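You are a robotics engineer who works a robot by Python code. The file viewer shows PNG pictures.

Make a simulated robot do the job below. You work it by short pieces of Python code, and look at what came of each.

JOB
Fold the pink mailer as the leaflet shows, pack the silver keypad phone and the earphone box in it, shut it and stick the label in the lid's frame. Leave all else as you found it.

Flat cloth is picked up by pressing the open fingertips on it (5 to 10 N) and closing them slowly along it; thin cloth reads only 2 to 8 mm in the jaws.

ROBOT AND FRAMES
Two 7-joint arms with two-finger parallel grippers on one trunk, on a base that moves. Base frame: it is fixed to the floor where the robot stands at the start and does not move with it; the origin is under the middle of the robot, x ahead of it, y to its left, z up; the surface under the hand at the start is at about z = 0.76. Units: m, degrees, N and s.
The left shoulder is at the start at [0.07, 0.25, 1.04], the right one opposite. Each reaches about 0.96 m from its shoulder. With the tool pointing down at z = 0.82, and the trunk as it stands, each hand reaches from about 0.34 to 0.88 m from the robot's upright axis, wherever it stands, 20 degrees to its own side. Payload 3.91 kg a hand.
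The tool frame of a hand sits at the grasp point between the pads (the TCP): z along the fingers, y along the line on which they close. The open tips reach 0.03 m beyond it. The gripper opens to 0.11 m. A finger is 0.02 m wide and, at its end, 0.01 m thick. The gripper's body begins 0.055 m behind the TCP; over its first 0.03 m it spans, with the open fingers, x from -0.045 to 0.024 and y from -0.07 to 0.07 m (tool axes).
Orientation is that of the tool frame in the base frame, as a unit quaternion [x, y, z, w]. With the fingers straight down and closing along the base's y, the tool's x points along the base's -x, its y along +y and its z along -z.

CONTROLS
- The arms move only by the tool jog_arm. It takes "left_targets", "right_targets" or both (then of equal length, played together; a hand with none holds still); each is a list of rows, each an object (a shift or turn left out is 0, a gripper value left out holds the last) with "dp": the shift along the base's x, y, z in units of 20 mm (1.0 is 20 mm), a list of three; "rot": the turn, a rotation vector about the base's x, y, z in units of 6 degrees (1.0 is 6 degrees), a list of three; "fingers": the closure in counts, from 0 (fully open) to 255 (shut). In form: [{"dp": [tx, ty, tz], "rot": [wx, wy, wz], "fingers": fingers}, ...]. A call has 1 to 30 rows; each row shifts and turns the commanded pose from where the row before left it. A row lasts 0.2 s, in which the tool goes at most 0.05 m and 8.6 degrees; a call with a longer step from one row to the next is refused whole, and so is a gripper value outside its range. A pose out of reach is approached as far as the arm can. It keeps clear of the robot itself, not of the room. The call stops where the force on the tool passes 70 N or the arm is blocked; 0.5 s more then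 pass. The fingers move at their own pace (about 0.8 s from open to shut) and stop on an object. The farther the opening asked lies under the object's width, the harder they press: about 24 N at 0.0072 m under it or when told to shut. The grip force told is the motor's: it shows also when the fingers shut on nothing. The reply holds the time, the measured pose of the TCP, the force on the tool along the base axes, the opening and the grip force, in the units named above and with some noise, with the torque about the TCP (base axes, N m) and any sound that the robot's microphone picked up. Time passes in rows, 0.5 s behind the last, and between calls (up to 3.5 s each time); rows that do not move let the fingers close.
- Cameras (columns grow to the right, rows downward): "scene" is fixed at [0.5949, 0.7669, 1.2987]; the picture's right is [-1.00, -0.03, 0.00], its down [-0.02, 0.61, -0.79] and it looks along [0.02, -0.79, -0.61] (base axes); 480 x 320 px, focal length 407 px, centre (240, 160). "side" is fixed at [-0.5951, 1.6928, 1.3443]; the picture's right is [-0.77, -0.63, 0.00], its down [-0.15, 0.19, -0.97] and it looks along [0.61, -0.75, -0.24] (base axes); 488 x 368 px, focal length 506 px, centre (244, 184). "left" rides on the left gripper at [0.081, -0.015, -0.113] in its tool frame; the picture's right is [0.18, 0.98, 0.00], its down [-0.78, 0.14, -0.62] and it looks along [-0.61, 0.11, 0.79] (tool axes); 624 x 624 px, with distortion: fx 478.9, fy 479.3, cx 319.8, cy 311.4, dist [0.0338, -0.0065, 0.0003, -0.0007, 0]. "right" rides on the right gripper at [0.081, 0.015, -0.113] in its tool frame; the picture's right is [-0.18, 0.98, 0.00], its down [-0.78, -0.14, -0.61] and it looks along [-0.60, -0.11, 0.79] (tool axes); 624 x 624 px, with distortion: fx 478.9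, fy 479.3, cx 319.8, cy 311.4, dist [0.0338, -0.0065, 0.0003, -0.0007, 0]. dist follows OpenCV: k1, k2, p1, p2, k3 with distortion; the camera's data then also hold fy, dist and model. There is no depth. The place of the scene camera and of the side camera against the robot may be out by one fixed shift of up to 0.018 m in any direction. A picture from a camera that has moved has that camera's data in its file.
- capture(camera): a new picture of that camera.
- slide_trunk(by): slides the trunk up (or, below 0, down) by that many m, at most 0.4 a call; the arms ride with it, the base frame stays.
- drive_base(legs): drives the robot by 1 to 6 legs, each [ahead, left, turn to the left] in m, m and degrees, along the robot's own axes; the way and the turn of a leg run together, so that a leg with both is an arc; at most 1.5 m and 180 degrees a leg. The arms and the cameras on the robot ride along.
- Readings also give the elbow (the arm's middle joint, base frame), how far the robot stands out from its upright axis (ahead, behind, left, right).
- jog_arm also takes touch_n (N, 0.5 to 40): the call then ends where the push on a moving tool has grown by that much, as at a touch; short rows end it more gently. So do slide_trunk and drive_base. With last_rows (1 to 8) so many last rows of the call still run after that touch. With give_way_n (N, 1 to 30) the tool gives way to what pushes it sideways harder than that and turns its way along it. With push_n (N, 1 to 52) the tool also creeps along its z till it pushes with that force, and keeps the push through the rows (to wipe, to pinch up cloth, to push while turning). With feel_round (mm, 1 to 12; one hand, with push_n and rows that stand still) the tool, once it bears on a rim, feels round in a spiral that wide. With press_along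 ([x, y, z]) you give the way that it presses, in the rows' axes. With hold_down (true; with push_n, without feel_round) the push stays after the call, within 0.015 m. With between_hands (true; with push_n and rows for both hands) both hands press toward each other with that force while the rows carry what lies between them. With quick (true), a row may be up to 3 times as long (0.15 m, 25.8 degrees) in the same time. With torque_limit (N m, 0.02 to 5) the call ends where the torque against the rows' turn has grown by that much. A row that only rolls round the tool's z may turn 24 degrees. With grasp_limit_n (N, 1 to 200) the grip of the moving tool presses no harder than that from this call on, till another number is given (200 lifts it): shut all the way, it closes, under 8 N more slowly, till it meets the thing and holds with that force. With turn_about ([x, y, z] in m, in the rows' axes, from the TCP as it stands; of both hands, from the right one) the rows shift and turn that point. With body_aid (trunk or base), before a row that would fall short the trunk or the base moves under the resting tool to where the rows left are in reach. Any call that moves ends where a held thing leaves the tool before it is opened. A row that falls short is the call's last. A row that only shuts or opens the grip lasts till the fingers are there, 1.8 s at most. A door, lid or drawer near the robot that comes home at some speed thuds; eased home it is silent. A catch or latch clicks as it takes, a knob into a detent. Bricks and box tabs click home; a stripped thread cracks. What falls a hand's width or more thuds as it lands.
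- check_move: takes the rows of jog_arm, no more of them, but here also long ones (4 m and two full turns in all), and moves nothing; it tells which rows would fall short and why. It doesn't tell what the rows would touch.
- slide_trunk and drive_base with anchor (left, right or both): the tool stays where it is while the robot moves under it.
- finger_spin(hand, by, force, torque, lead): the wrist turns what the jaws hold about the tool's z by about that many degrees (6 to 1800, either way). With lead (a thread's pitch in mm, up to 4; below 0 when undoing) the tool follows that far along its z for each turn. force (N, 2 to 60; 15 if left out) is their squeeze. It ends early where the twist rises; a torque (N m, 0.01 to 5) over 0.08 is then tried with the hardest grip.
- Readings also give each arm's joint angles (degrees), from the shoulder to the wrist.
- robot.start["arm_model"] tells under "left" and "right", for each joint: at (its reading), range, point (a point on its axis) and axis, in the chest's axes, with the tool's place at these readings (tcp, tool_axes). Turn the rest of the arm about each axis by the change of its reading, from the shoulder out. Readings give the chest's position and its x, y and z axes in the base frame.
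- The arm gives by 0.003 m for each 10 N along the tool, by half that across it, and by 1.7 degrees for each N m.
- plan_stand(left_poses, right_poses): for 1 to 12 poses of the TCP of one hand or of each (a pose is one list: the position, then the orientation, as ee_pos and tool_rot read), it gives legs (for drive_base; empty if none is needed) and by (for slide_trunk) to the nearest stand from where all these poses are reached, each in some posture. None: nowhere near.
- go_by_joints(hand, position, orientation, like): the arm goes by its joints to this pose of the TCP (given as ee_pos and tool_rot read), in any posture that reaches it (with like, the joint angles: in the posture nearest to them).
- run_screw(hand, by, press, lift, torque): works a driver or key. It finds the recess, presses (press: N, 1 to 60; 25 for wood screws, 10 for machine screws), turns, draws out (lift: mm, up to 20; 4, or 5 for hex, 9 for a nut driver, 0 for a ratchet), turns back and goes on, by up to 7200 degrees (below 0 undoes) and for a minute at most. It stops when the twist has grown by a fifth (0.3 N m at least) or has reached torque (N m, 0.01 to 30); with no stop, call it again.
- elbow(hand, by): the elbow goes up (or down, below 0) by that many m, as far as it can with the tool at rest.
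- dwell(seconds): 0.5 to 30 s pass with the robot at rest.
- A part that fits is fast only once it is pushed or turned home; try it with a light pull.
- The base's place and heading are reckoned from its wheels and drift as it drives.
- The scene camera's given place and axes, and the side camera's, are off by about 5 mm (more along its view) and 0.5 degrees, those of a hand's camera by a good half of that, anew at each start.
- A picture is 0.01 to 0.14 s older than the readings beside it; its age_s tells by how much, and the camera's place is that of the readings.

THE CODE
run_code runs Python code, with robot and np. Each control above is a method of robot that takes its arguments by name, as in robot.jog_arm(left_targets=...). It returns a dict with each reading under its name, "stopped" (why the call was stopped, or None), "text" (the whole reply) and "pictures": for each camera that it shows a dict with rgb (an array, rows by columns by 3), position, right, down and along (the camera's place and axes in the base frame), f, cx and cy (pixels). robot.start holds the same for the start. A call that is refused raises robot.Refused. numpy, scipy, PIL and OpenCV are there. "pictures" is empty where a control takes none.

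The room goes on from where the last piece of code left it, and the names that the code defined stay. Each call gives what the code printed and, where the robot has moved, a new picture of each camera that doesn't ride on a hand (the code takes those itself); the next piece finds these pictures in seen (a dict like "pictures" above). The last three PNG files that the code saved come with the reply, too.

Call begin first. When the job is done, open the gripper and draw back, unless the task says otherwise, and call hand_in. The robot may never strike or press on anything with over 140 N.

Request:
begin()

```text
The code runs in /workdir/runs/start0.
t: 0.0
left_ee_pos: [0.5204, 0.1476, 0.9194]
left_tool_rot: [0.0, 1.0, 0.001, -0.001]
left_contact_force: [-0.9, 0.6, -0.6]
left_torque: [0.02, 0.0, -0.02]
left_width: 0.1101
left_gripper_force: 0.1
left_joint angles: [73.7, 34.4, -58.5, 112.1, 85.0, -115.3, 72.9]
left_elbow: [0.4002, 0.4624, 0.9517]
right_ee_pos: [0.4591, -0.2002, 0.9531]
right_tool_rot: [0.0, 1.0, 0.0, -0.001]
right_contact_force: [-0.2, -0.1, 0.3]
right_torque: [0.04, -0.01, 0.01]
right_width: 0.1101
right_gripper_force: 0.0
right_joint angles: [77.2, 44.9, -56.6, 123.2, -84.4, 115.2, -103.1]
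right_elbow: [0.357, -0.5226, 0.9835]
trunk travel left (down, up): [-0.475, 0.465]
robot x, y, heading: [0.0013, -0.0005, -0.0]
stands out: [0.57, 0.29, 0.543, 0.603]
chest position: [0.005, -0.0013, 1.0399]
chest axes: [[1.0, 0.0, -0.0039], [0.0, 1.0, 0.0002], [0.0039, -0.0002, 1.0]]
at 0 s; pictures: scene, side
```

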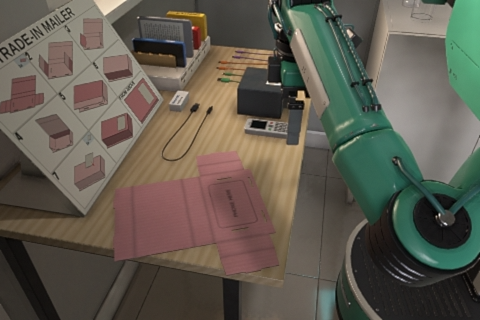

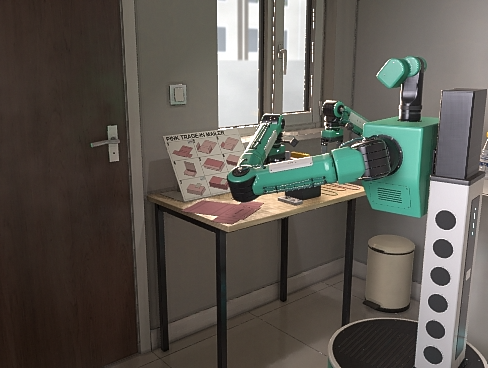

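```python
import numpy as np, cv2
from PIL import Image
print(robot.start.keys())
for k,v in robot.start.items():
    if k not in ('pictures','text'): print(k, v)
def save(p,name,scale=1):
    im=Image.fromarray(p['rgb'])
    if scale!=1: im=im.resize((int(im.width*scale),int(im.height*scale)),Image.LANCZOS)
    im.save(name)
r=robot.capture(camera='left'); print(r['text']); L=r['pictures']['left']; print({k:v for k,v in L.items() if k!='rgb'})
save(L,'left.png',1.5)
r=robot.capture(camera='right'); R=r['pictures']['right']; save(R,'right.png',1.5)
save(robot.start['pictures']['scene'],'scene.png',3)
```

```text
dict_keys(['stopped', 'text', 't', 'left_ee_pos', 'left_tool_rot', 'left_contact_force', 'left_torque', 'left_width', 'left_gripper_force', 'left_joint angles', 'left_elbow', 'right_ee_pos', 'right_tool_rot', 'right_contact_force', 'right_torque', 'right_width', 'right_gripper_force', 'right_joint angles', 'right_elbow', 'trunk travel left (down, up)', 'robot x, y, heading', 'stands out', 'chest position', 'chest axes', 'pictures', 'arm_model'])
stopped None
t 0.0
left_ee_pos [0.5204, 0.1476, 0.9194]
left_tool_rot [0.0, 1.0, 0.001, -0.001]
left_contact_force [-0.9, 0.6, -0.6]
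left_torque [0.02, 0.0, -0.02]
left_width 0.1101
left_gripper_force 0.1
left_joint angles [73.7, 34.4, -58.5, 112.1, 85.0, -115.3, 72.9]
left_elbow [0.4002, 0.4624, 0.9517]
right_ee_pos [0.4591, -0.2002, 0.9531]
right_tool_rot [0.0, 1.0, 0.0, -0.001]
right_contact_force [-0.2, -0.1, 0.3]
right_torque [0.04, -0.01, 0.01]
right_width 0.1101
right_gripper_force 0.0
right_joint angles [77.2, 44.9, -56.6, 123.2, -84.4, 115.2, -103.1]
right_elbow [0.357, -0.5226, 0.9835]
trunk travel left (down, up) [-0.475, 0.465]
robot x, y, heading [0.0013, -0.0005, -0.0]
stands out [0.57, 0.29, 0.543, 0.603]
chest position [0.005, -0.0013, 1.0399]
chest axes [[1.0, 0.0, -0.0039], [0.0, 1.0, 0.0002], [0.0039, -0.0002, 1.0]]
arm_model {'left': {'at': [73.72, 34.38, -58.48, 112.13, 85.03, -115.27, 72.92], 'range': [[-66.0, 170.0], [-23.0, 147.0], [-147.0, 147.0], [2.0, 144.0], [-164.0, 164.0], [-115.0, 115.0], [-172.0, 172.0]], 'point': [[0.066, 0.1747, 0.0005], [0.066, 0.2503, 0.0005], [0.1611, 0.318, -0.0269], [0.3954, 0.462, -0.0835], [0.4459, 0.3648, -0.0342], [0.5122, 0.1474, 0.0736], [0.5125, 0.1474, 0.0186]], 'axis': [[0.0, -1.0, 0.0002], [0.2766, 0.0002, 0.961], [-0.7931, -0.5646, 0.2285], [0.0479, -0.4318, -0.9007], [-0.2636, 0.8643, -0.4283], [-0.9557, -0.2944, -0.0058], [-0.0061, -0.0002, 1.0]], 'slides': [False, False, False, False, False, False, False], 'tcp': [0.5133, 0.1474, -0.1164], 'tool_axes': [[-1.0, -0.0008, -0.0061], [-0.0008, 1.0, 0.0002], [0.0061, 0.0002, -1.0]]}, 'right': {'at': [77.18, 44.9, -56.57, 123.24, -84.39, 115.2, -103.1], 'range': [[-66.0, 170.0], [-23.0, 147.0], [-147.0, 147.0], [2.0, 144.0], [-164.0, 164.0], [-115.0, 115.0], [-172.0, 172.0]], 'point': [[0.066, -0.1741, 0.0006], [0.066, -0.2497, 0.0007], [0.1489, -0.3344, -0.0179], [0.3564, -0.5203, -0.0529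], [0.3995, -0.4212, -0.0005], [0.4504, -0.1994, 0.1069], [0.4508, -0.1995, 0.0519]], 'axis': [[0.0, -1.0, 0.0002], [-0.2182, -0.0002, -0.9759], [0.6913, -0.7059, -0.1544], [-0.1975, -0.3901, 0.8994], [0.2023, 0.8815, 0.4268], [-0.9739, 0.2268, -0.0068], [0.0069, -0.0006, -1.0]], 'slides': [False, False, False, False, False, False, False], 'tcp': [0.4517, -0.1995, -0.0831], 'tool_axes': [[-1.0, 0.0002, -0.0069], [0.0002, 1.0, -0.0006], [0.0069, -0.0006, -1.0]]}}
taken
{'position': array([0.4403, 0.1332, 1.0311]), 'right': array([-1.775e-01,  9.842e-01,  2.000e-04]), 'down': array([0.7776, 0.1402, 0.6129]), 'along': array([ 0.6031,  0.1089, -0.7902]), 'f': 478.9, 'cx': 319.8, 'cy': 311.4, 'fy': 479.3, 'dist': array([ 0.0338, -0.0065,  0.0003, -0.0007,  0.    ]), 'model': 'radial', 'age_s': 0.029}
at 0 s; pictures: left.png, right.png, scene.png
```

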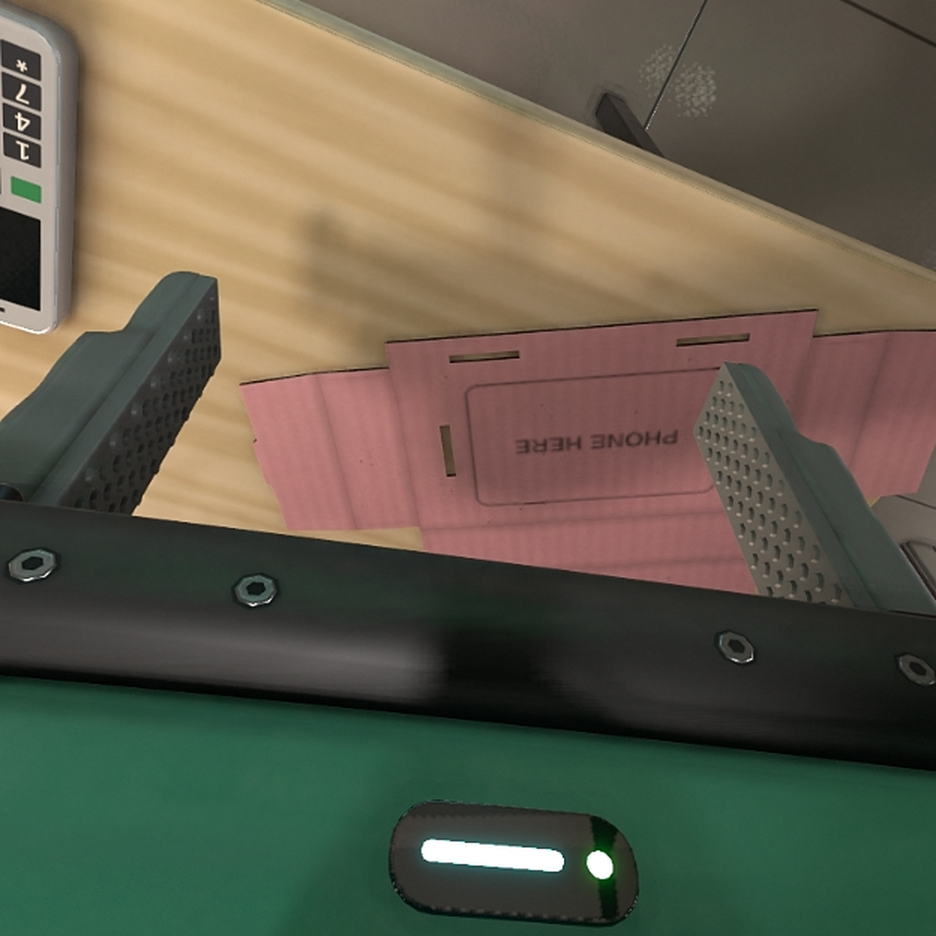

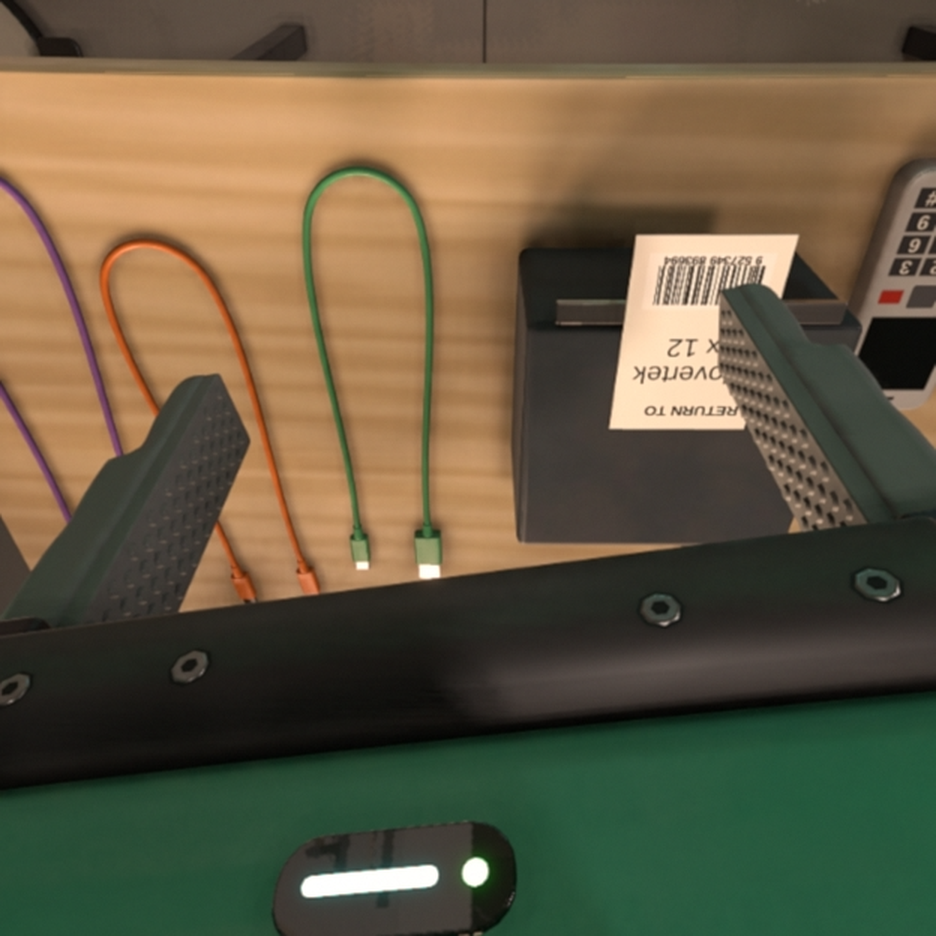

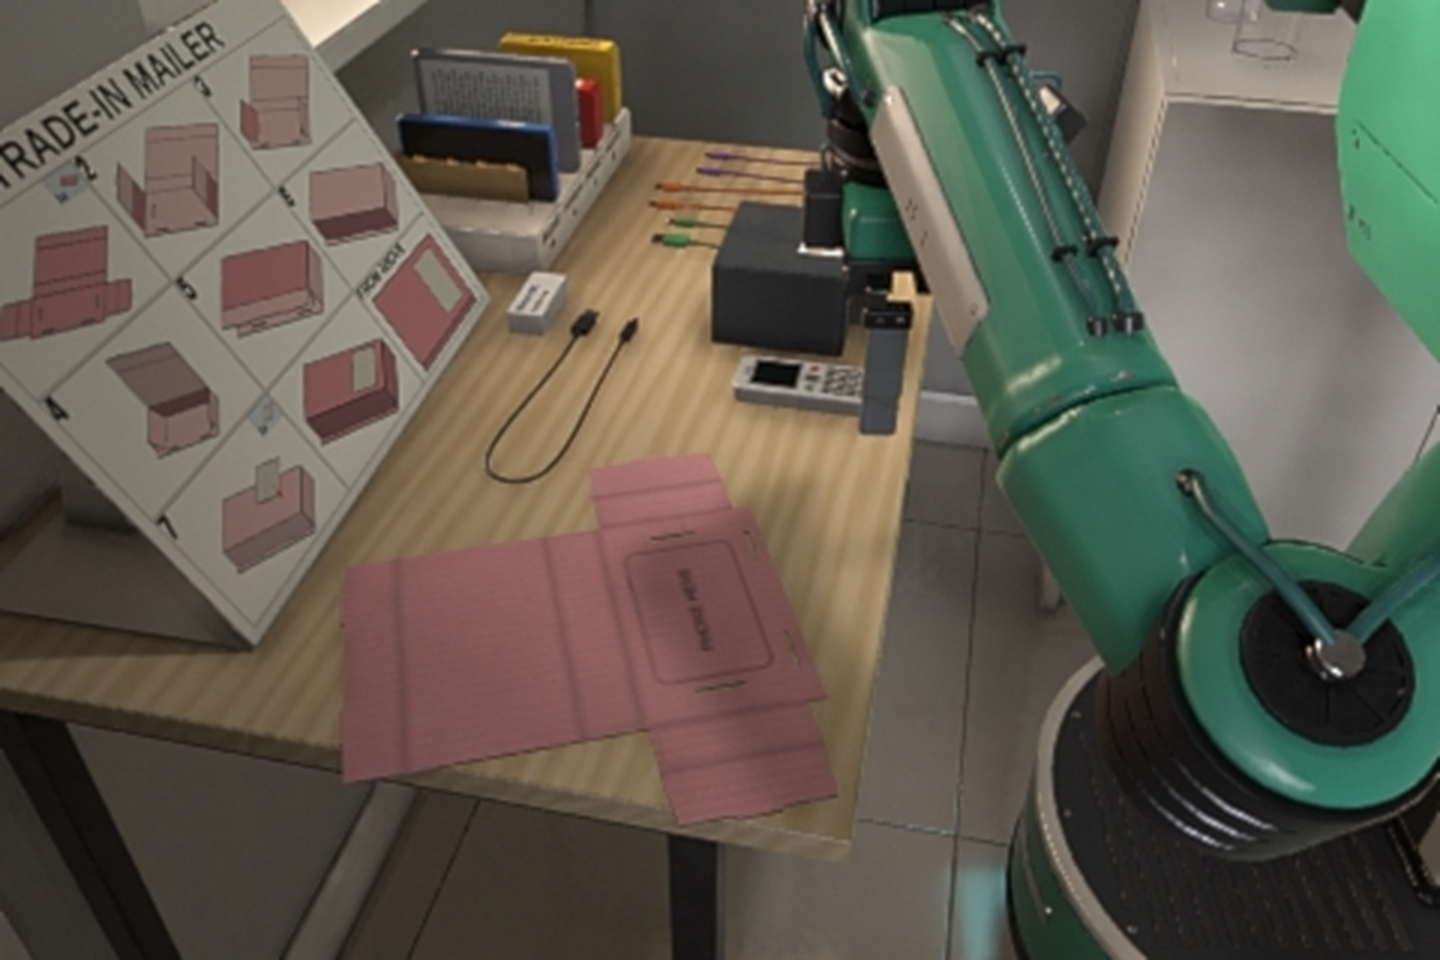

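```python
from scipy.spatial.transform import Rotation as Rot
def ray(p,u,v):
    if 'dist' in p and p.get('dist') is not None:
        K=np.array([[p['f'],0,p['cx']],[0,p.get('fy',p['f']),p['cy']],[0,0,1]])
        xy=cv2.undistortPoints(np.array([[[u,v]]],float),K,np.array(p['dist'],float))[0,0]
    else: xy=np.array([(u-p['cx'])/p['f'],(v-p['cy'])/p['f']])
    d=np.array(p['along'])+xy[0]*np.array(p['right'])+xy[1]*np.array(p['down'])
    return np.array(p['position']),d/np.linalg.norm(d)
def onz(p,u,v,z=0.76):
    o,d=ray(p,u,v); return o+d*(z-o[2])/d[2]
def proj(p,X):
    X=np.atleast_2d(X)-np.array(p['position'])
    c=np.stack([X@np.array(p['right']),X@np.array(p['down']),X@np.array(p['along'])],1)
    K=np.array([[p['f'],0,p['cx']],[0,p.get('fy',p['f']),p['cy']],[0,0,1]])
    d=np.array(p['dist'],float) if p.get('dist') is not None else np.zeros(5)
    return cv2.projectPoints(c,np.zeros(3),np.zeros(3),K,d)[0][:,0]
def tri(obs):
    A=np.zeros((3,3));b=np.zeros(3)
    for p,u,v in obs:
        o,d=ray(p,u,v);M=np.eye(3)-np.outer(d,d);A+=M;b+=M@o
    X=np.linalg.solve(A,b)
    return X,[np.round(proj(p,X)[0]-[u,v],1) for p,u,v in obs]
np.set_printoptions(precision=4,suppress=True)
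S=robot.start['pictures']['scene']
for n,(u,v) in dict(leafBL=(252,645),leafBR=(490,295),lid1=(345,570),lid2=(343,782),sideR1=(590,467),sideR2=(709,453),sideL1=(680,822),sideL2=(836,797),baseFL=(825,697),baseFR=(751,509),tableFL=(850,845),tableF=(925,300),tableBL=(0,690),ear=(535,320),phone=(800,395),pr1=(712,342),pr2=(842,352)).items():
    print(n,onz(S,u/3,v/3))
for n,(u,v) in dict(baseFR=(386,341),baseFL=(817,310),sideR=(240,383),edge1=(270,0),edge2=(936,275)).items():
    print(n,onz(L,u/1.5,v/1.5))
```

```text
leafBL [0.8966 0.2482 0.76  ]
leafBR [ 0.8281 -0.1866  0.76  ]
lid1 [0.8583 0.1789 0.76  ]
lid2 [0.8127 0.3493 0.76  ]
sideR1 [0.7103 0.063  0.76  ]
sideR2 [0.6243 0.0434 0.76  ]
sideL1 [0.6277 0.37   0.76  ]
sideL2 [0.5446 0.3514 0.76  ]
baseFL [0.5478 0.2801 0.76  ]
baseFR [0.5927 0.1078 0.76  ]
tableFL [0.5387 0.3817 0.76  ]
tableF [ 0.4414 -0.1891  0.76  ]
tableBL [1.0326 0.289  0.76  ]
ear [ 0.7815 -0.1444  0.76  ]
phone [ 0.5554 -0.0353  0.76  ]
pr1 [ 0.6275 -0.1128  0.76  ]
pr2 [ 0.5191 -0.1002  0.76  ]
baseFR [0.5883 0.12   0.76  ]
baseFL [0.5436 0.291  0.76  ]
sideR [0.6201 0.0595 0.76  ]
edge1 [0.4761 0.0728 0.76  ]
edge2 [0.5219 0.3295 0.76  ]
at 0 s; pictures: none, as the robot has not moved
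```

```python
ST={'last':robot.start}
def upd(r):
    if 'left_ee_pos' in r: ST['last']=r
    return r
def pose(h):
    r=ST['last']; return np.array(r[h+'_ee_pos']),Rot.from_quat(r[h+'_tool_rot'])
def brief(r,hs=('left','right')):
    s=f"t={r.get('t')} stopped={r.get('stopped')}"
    for h in hs:
        R_=Rot.from_quat(r[h+'_tool_rot']).as_matrix()
        s+=f"\n {h}: p={r[h+'_ee_pos']} z={np.round(R_[:,2],3)} y={np.round(R_[:,1],3)} F={r[h+'_contact_force']} T={r[h+'_torque']} w={r[h+'_width']} g={r[h+'_gripper_force']}"
    extra=[l for l in r['text'].split('\n') if not any(l.startswith(k) for k in ('t:','left_','right_','trunk travel','robot x','stands out','chest '))]
    if extra: s+='\n '+' | '.join(extra)
    print(s)
def mkrows(p0,R0,p1,R1,n=None,step=0.03,astep=7.0,fingers=None):
    dp=np.array(p1)-p0; rv=(R1*R0.inv()).as_rotvec(degrees=True)
    if n is None: n=max(1,int(np.ceil(np.linalg.norm(dp)/step)),int(np.ceil(np.linalg.norm(rv)/astep)))
    rows=[]
    for i in range(n):
        d={'dp':list(map(float,dp/n/0.02)),'rot':list(map(float,rv/n/6))}
        if fingers is not None: d['fingers']=int(fingers)
        rows.append(d)
    return rows
def jog(h,rows,**kw):
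    r=None
    for i in range(0,len(rows),30):
        r=upd(robot.jog_arm(**{h+'_targets':rows[i:i+30]},**kw))
        if r['stopped']: break
    return r
def move(h,p=None,R=None,step=0.03,astep=7.0,fingers=None,v=True,**kw):
    p0,R0=pose(h)
    r=jog(h,mkrows(p0,R0,p0 if p is None else p,R0 if R is None else R,step=step,astep=astep,fingers=fingers),**kw)
    if v: brief(r,(h,))
    return r
def chk(h,p,R):
    p0,R0=pose(h)
    rows=mkrows(p0,R0,p,R,n=10)
    print(robot.check_move(**{h+'_targets':rows})['text'])
def Rzy(z,y):
    z=np.array(z,float);z/=np.linalg.norm(z);y=np.array(y,float);y-=z*(y@z);y/=np.linalg.norm(y)
    return Rot.from_matrix(np.stack([np.cross(y,z),y,z],1))
RD=Rzy([0,0,-1],[0,1,0])
def Rd(yaw=0,pitch=0,roll=0):
    # pitch>0: fingers lean to +x ; roll>0: fingers lean to +y ; then yaw about z
    return Rot.from_euler('z',yaw,degrees=True)*Rot.from_euler('x',roll,degrees=True)*Rot.from_euler('y',-pitch,degrees=True)*RD
PIC={}
def cap(c,name=None,scale=1.5,flip=False):
    p=robot.capture(camera=c)['pictures'][c]
    name=name or c
    PIC[name]=p
    im=Image.fromarray(p['rgb'])
    if flip: im=im.rotate(180)
    if scale!=1: im=im.resize((int(im.width*scale),int(im.height*scale)),Image.LANCZOS)
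    im.save(name+'.png'); return p
def crop(p,box,name,scale=4,flip=False):
    im=Image.fromarray(p['rgb']).crop(box)
    if flip: im=im.rotate(180)
    im.resize((int(im.width*scale),int(im.height*scale)),Image.LANCZOS).save(name+'.png')
print(Rd(0,40).apply([0,0,1]))
chk('left',[0.62,0.08,1.08],Rd(-15,45))
```

```text
[ 0.6428  0.     -0.766 ]
every row is in reach
at 0 s; pictures: scene, side
```

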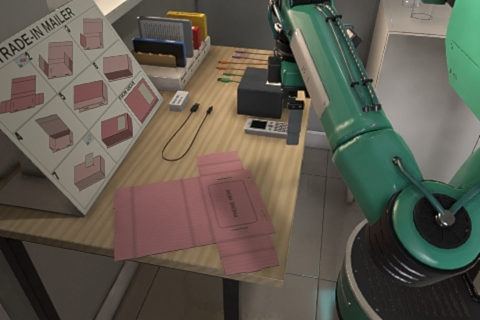

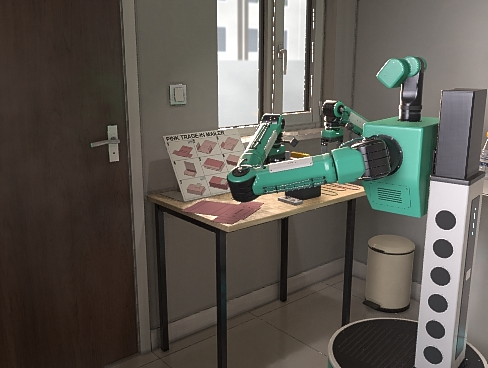

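```python
move('left',[0.54,0.14,1.03],Rd(0,10))
move('left',[0.62,0.10,1.07],Rd(-18,42))
cap('left','leaf1',2,flip=True);
```

```text
t=1.9 stopped=None
 left: p=[0.539, 0.1406, 1.0287] z=[ 0.169 -0.002 -0.986] y=[-0.002  1.    -0.002] F=[-0.1, 0.7, 0.5] T=[-0.01, -0.02, 0.02] w=0.1101 g=0.1
 left joints allow a turn about the tool's z of: [240.0, -100.0]
t=4.2 stopped=None
 left: p=[0.6191, 0.0978, 1.0735] z=[ 0.637 -0.204 -0.744] y=[0.309 0.951 0.005] F=[0.2, -1.1, -0.5] T=[-0.01, 0.02, 0.01] w=0.1101 g=0.1
 left joints allow a turn about the tool's z of: [230.0, -130.0]
at 4 s; pictures: scene, side, leaf1.png
```

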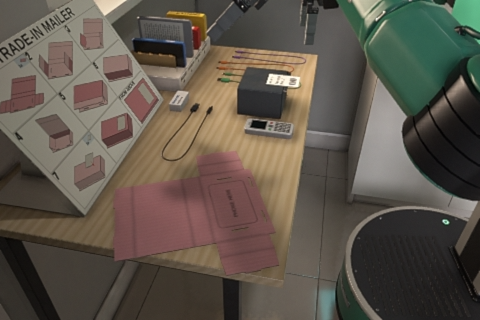

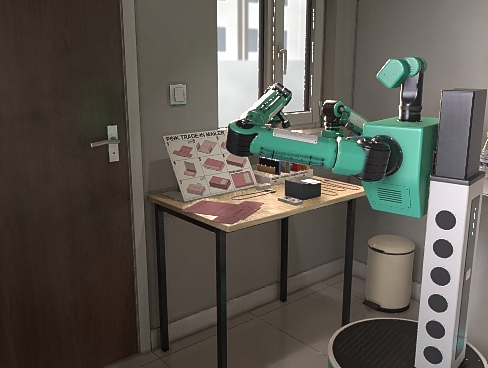

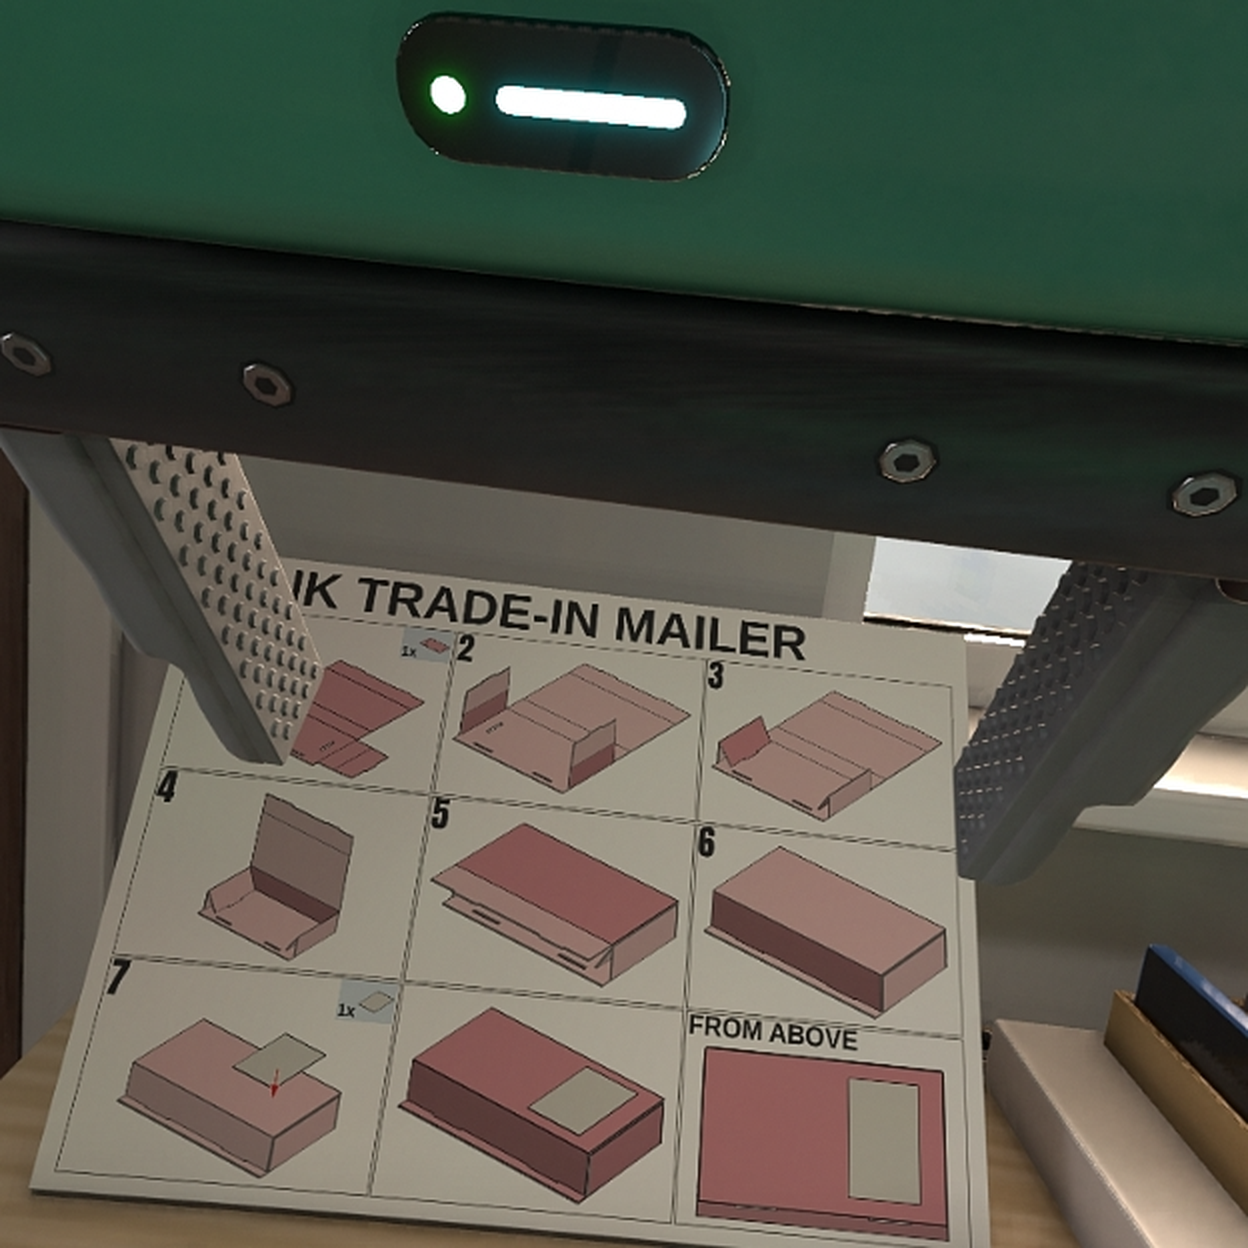

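```python
p=PIC['leaf1']
S2=seen['scene']
# leaflet corners
print(tri([(p,624-30/2,624-1190/2),(S2,252/3,645/3)]))
print(tri([(p,624-465/2,624-648/2),(S2,85/3,170/3)]))
print(tri([(p,624-716/2,624-677/2),(S2,203/3,85/3)]))
move('left',[0.76,0.09,1.07],Rd(-18,40))
cap('left','leaf2',1,flip=True);
crop(PIC['leaf2'],(0,0,624,380),'leaf2',2.5,flip=True)
```

```text
(array([0.8858, 0.2621, 0.769 ]), [array([-4. ,  7.3]), array([2.3, 2.1])])
(array([0.9906, 0.0954, 0.9943]), [array([-1.7,  4.1]), array([1. , 2.6])])
(array([ 0.9688, -0.0389,  0.995 ]), [array([-2.2,  5.5]), array([0.9, 3.2])])
t=5.7 stopped=None
 left: p=[0.7595, 0.0885, 1.0694] z=[ 0.612 -0.206 -0.764] y=[ 0.313  0.95  -0.005] F=[-0.2, 1.0, 0.2] T=[0.01, -0.04, -0.03] w=0.1101 g=0.1
 left joints allow a turn about the tool's z of: [210.0, -140.0]
at 6 s; pictures: scene, side, leaf2.png
```

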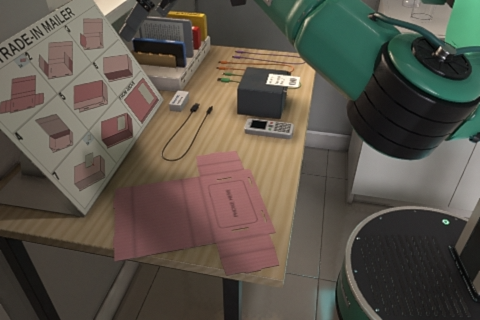

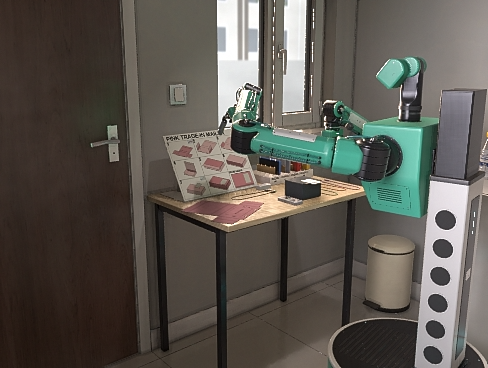

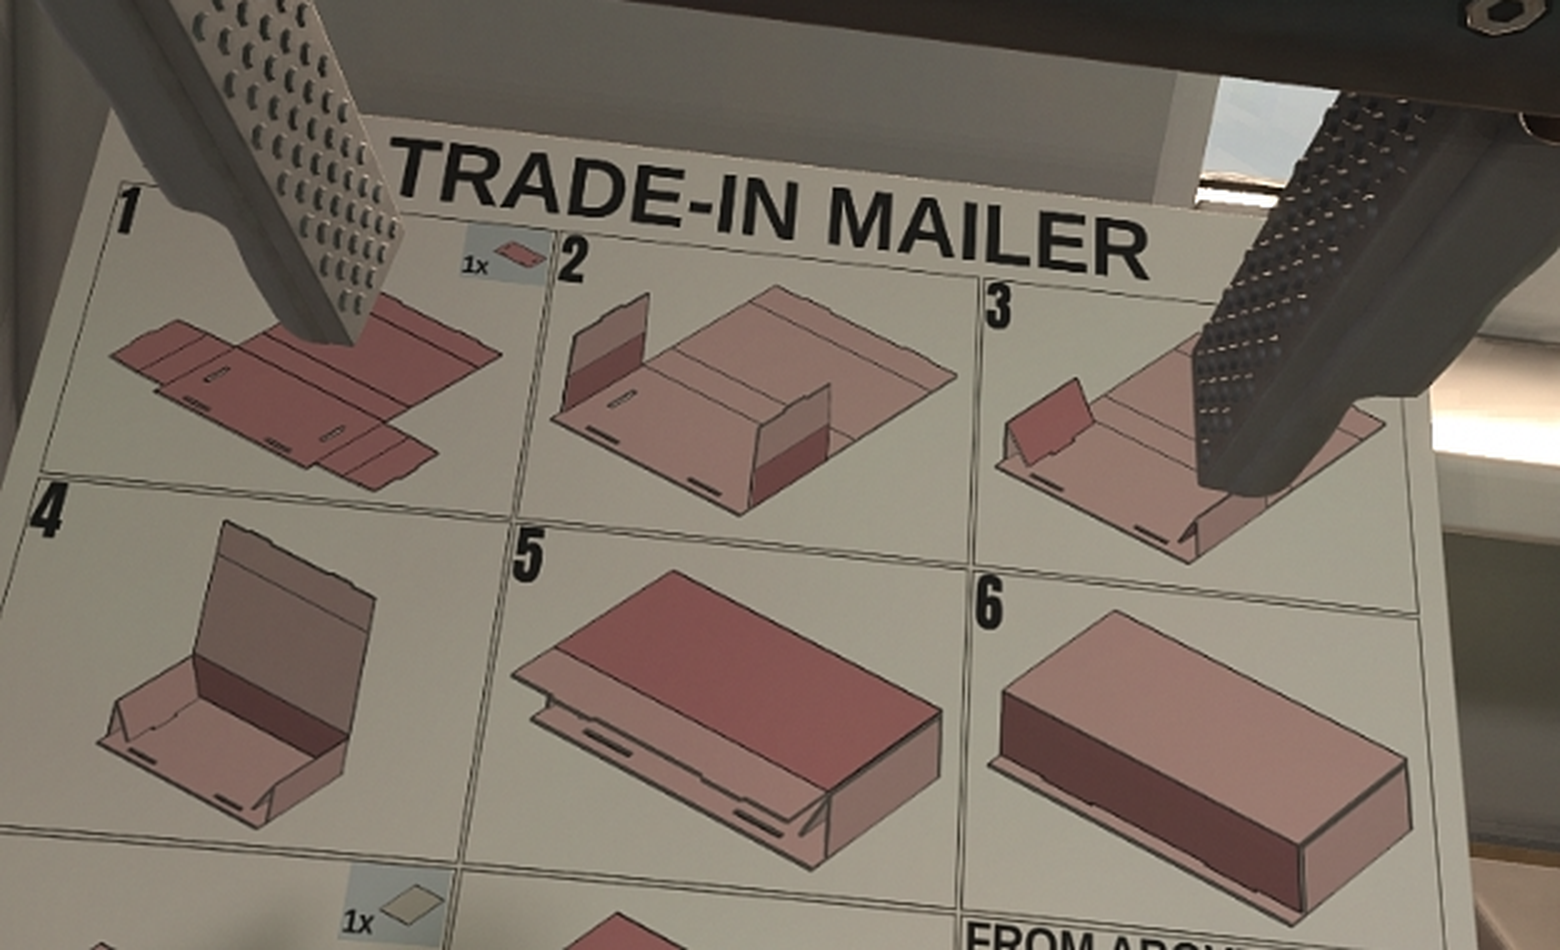

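```python
move('left',[0.74,0.07,0.96],Rd(-18,36))
cap('left','leaf3',1,flip=True);
crop(PIC['leaf3'],(0,0,624,380),'leaf3',2.5,flip=True)
move('left',[0.64,0.20,1.04],Rd(-10,0))
move('left',[0.64,0.22,1.04],Rd(0,-12))
cap('left','top1',1);
crop(PIC['top1'],(0,0,624,400),'top1',2.5)
```

```text
t=7.1 stopped=None
 left: p=[0.7428, 0.07, 0.9595] z=[ 0.557 -0.181 -0.81 ] y=[ 0.306  0.952 -0.003] F=[0.8, 0.2, 0.8] T=[0.0, 0.03, 0.04] w=0.1101 g=0.1
 left joints allow a turn about the tool's z of: [220.0, -180.0]
t=9.0 stopped=None
 left: p=[0.6393, 0.2024, 1.0399] z=[ 0.002 -0.002 -1.   ] y=[ 0.175  0.985 -0.002] F=[1.2, 0.5, -0.3] T=[0.01, 0.0, 0.01] w=0.1101 g=0.2
 left joints allow a turn about the tool's z of: [210.0, -130.0]
t=10.0 stopped=None
 left: p=[0.6374, 0.2193, 1.0386] z=[-0.211  0.004 -0.978] y=[0.004 1.    0.004] F=[0.3, 0.0, 0.7] T=[-0.03, 0.0, 0.03] w=0.1101 g=0.1
 left joints allow a turn about the tool's z of: [220.0, -140.0]
at 10 s; pictures: scene, side, leaf3.png, top1.png
```

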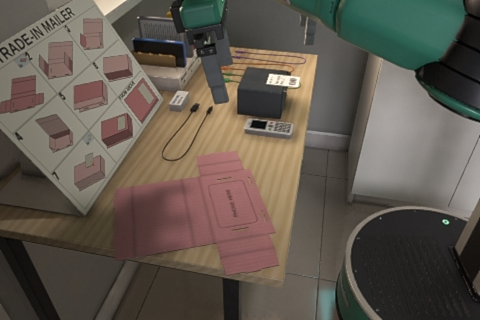

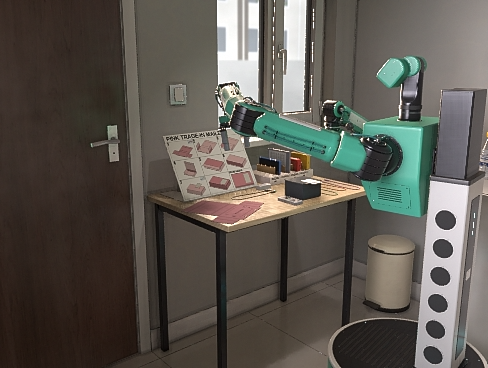

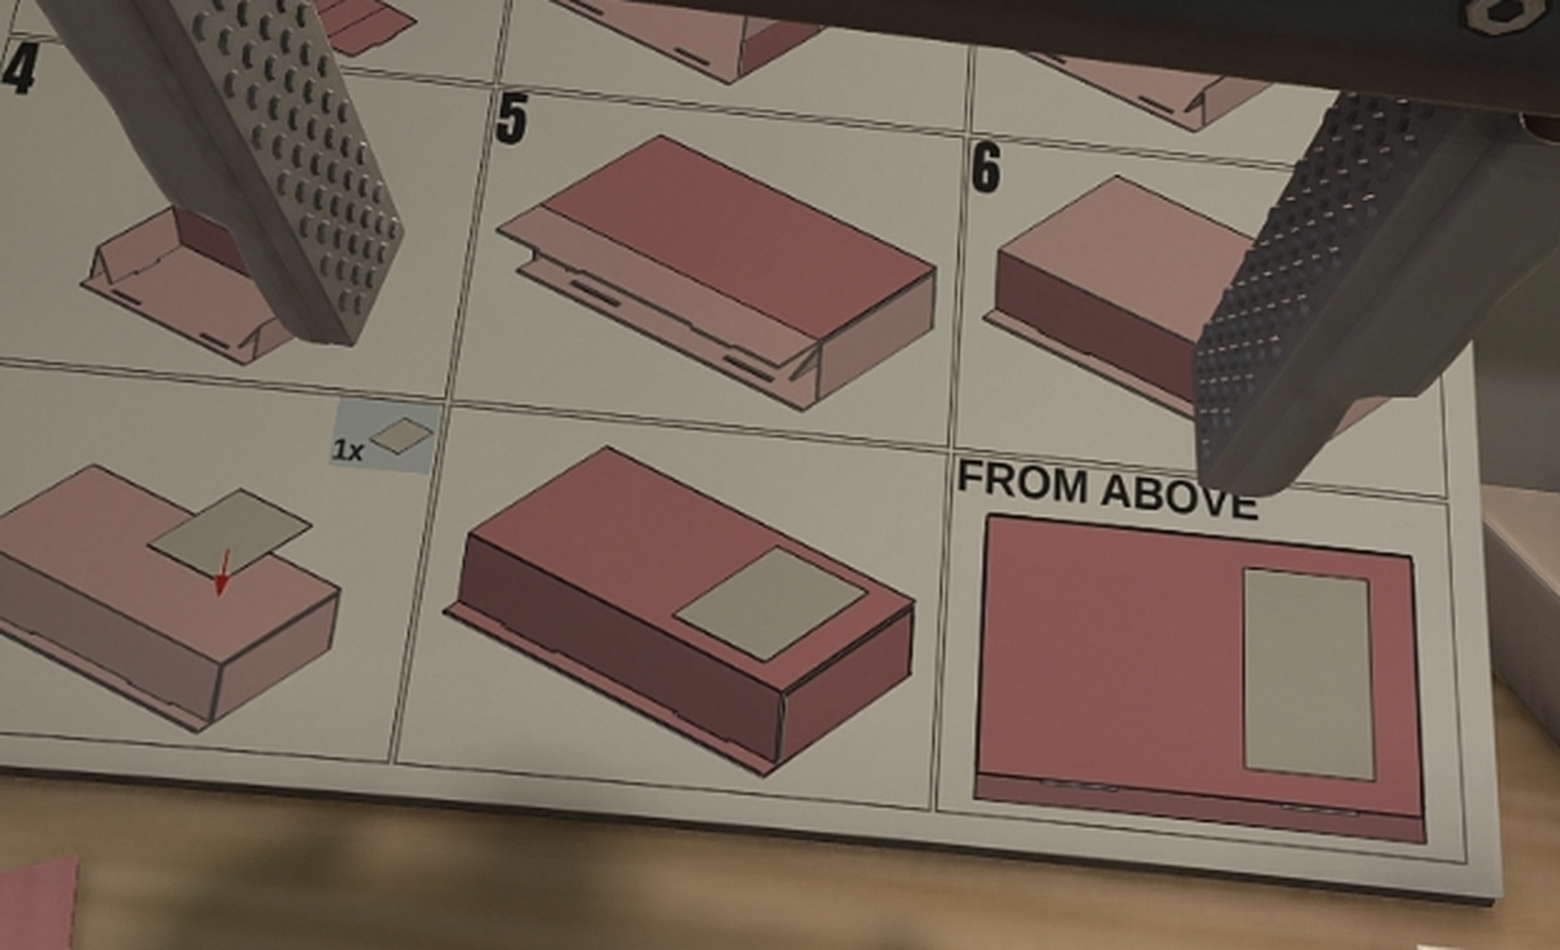

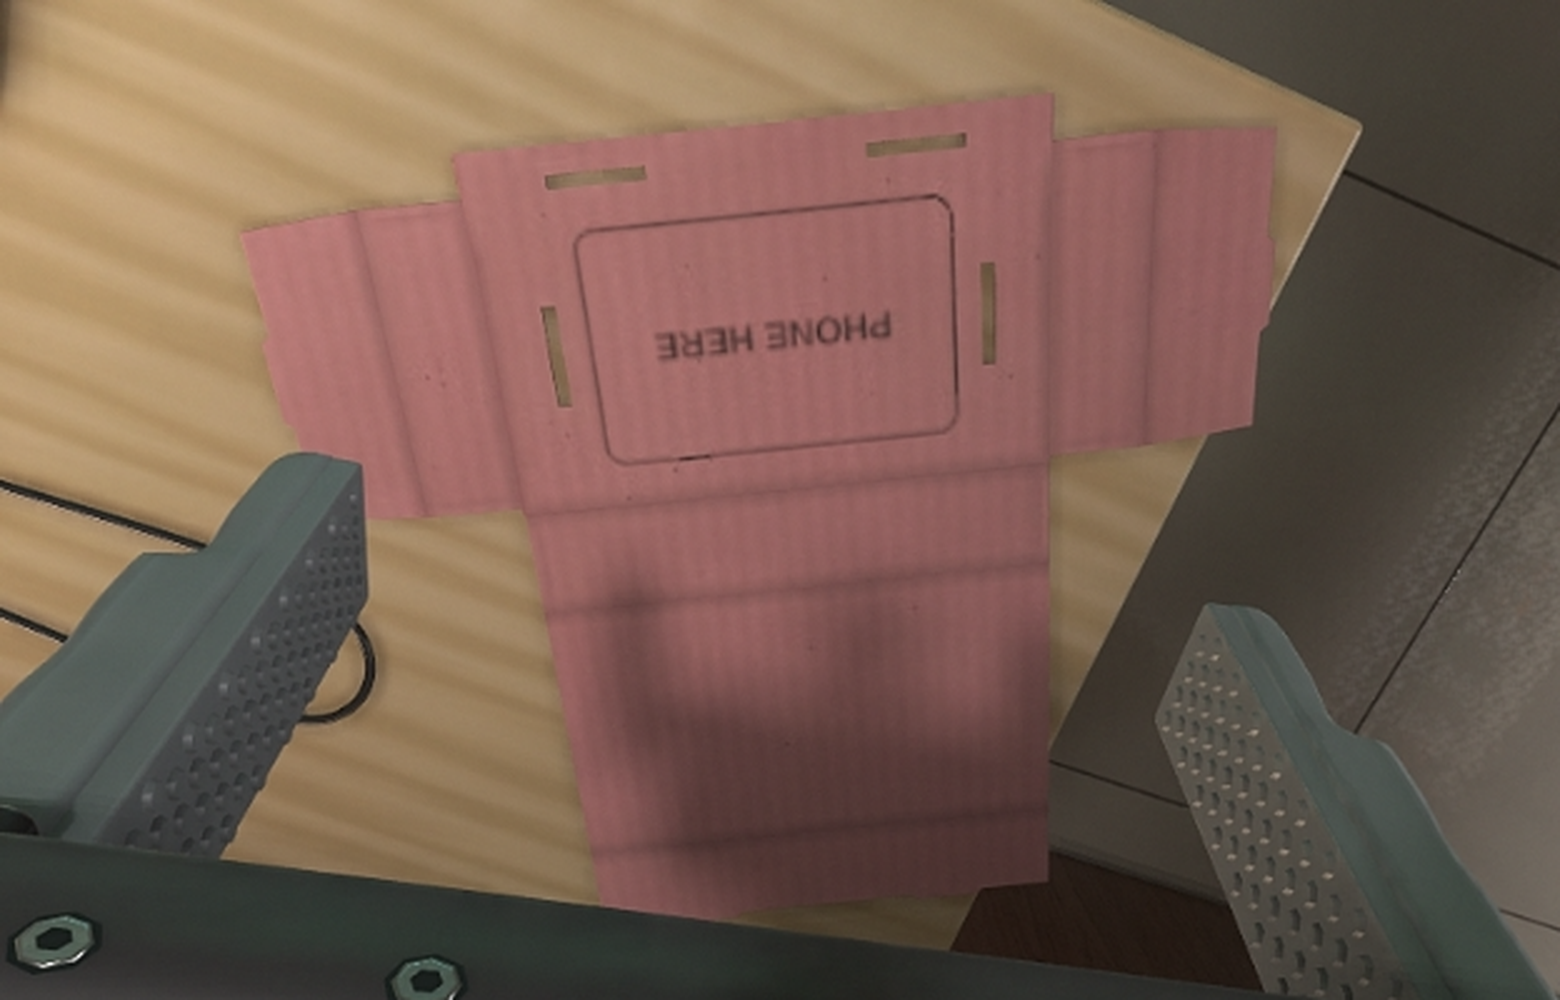

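```python
def ortho(p,x0,x1,y0,y1,z=0.762,res=0.0004,name='ortho',grid=0.02,T=None,marks=None):
    # picture up = +x, left = +y  (T: optional (origin, yaw) local frame)
    xs=np.arange(x1,x0,-res); ys=np.arange(y1,y0,-res)
    X,Y=np.meshgrid(xs,ys,indexing='ij')
    P=np.stack([X.ravel(),Y.ravel(),np.full(X.size,z)],1)
    if T is not None:
        P=Rot.from_euler('z',T[1],degrees=True).apply(P)+np.array([T[0][0],T[0][1],0])
    Q=P-np.array(p['position'])
    c=np.stack([Q@np.array(p['right']),Q@np.array(p['down']),Q@np.array(p['along'])],1)
    x=c[:,0]/c[:,2];y=c[:,1]/c[:,2]
    if p.get('dist') is not None:
        k1,k2,p1,p2,k3=p['dist'];r2=x*x+y*y;f=1+k1*r2+k2*r2*r2
        x,y=x*f+2*p1*x*y+p2*(r2+2*x*x),y*f+p1*(r2+2*y*y)+2*p2*x*y
    u=(x*p['f']+p['cx']).reshape(X.shape).astype(np.float32);v=(y*p.get('fy',p['f'])+p['cy']).reshape(X.shape).astype(np.float32)
    im=cv2.remap(np.ascontiguousarray(p['rgb']),u,v,cv2.INTER_CUBIC)
    if grid:
        ov=im.copy()
        for gx in np.arange(np.ceil(x0/grid)*grid,x1,grid):
            r=int(round((x1-gx)/res));cv2.line(ov,(0,r),(im.shape[1],r),(0,255,255),1);cv2.putText(im,f'{gx:.2f}',(2,r-2),0,0.45,(255,255,0),1)
        for gy in np.arange(np.ceil(y0/grid)*grid,y1,grid):
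            c_=int(round((y1-gy)/res));cv2.line(ov,(c_,0),(c_,im.shape[0]),(0,255,255),1);cv2.putText(im,f'{gy:.2f}',(c_+2,12),0,0.4,(255,255,0),1)
        im=cv2.addWeighted(im,0.8,ov,0.2,0)
    Image.fromarray(im).save(name+'.png');return im
T1=PIC['top1']
print(tri([(T1,454/2.5,155/2.5),(L,386/1.5,341/1.5)]))
print(tri([(T1,1054/2.5,93/2.5),(L,817/1.5,310/1.5)]))
print(tri([(T1,241/2.5,233/2.5),(L,240/1.5,383/1.5)]))
print(tri([(T1,545/2.5,176/2.5),(L,449/1.5,355/1.5)]))
ortho(T1,0.48,0.90,0.0,0.44,z=0.762,res=0.0004);
```

```text
(array([0.5889, 0.1195, 0.7593]), [array([ 0.6, -0.1]), array([-0.7,  0.1])])
(array([0.543 , 0.2908, 0.761 ]), [array([-0.6,  0.4]), array([ 0.9, -0.3])])
(array([0.6211, 0.0584, 0.7589]), [array([1.2, 0. ]), array([-1.3,  0.2])])
(array([0.5896, 0.1465, 0.7613]), [array([ 0.6, -0.1]), array([-0.7,  0.1])])
at 10 s; pictures: ortho.png
```

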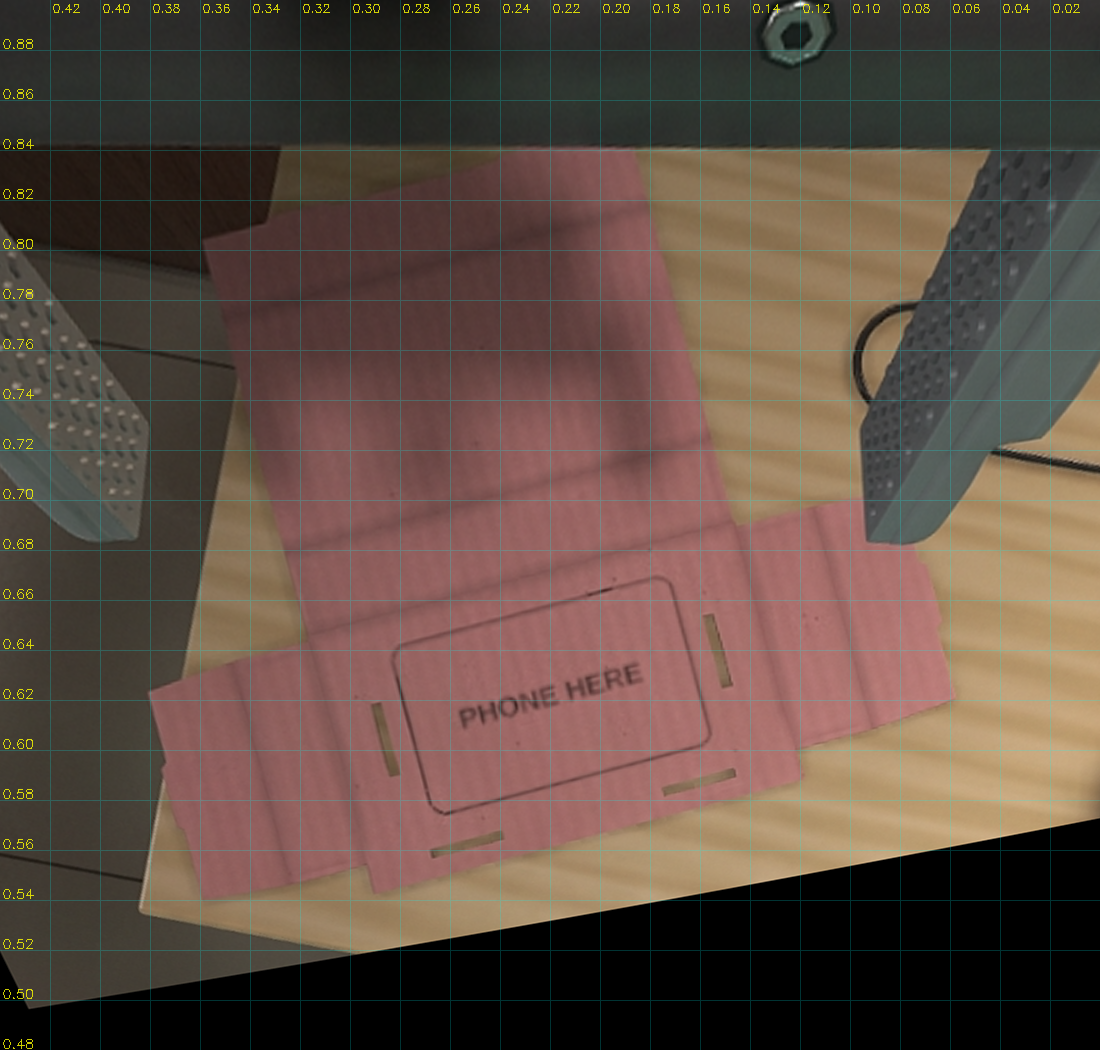

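```python
ortho(T1,-0.02,0.30,-0.18,0.18,z=0.761,res=0.00025,T=((0.566,0.2052),15.0),grid=0.01);
```

```text
at 10 s; pictures: ortho.png
```

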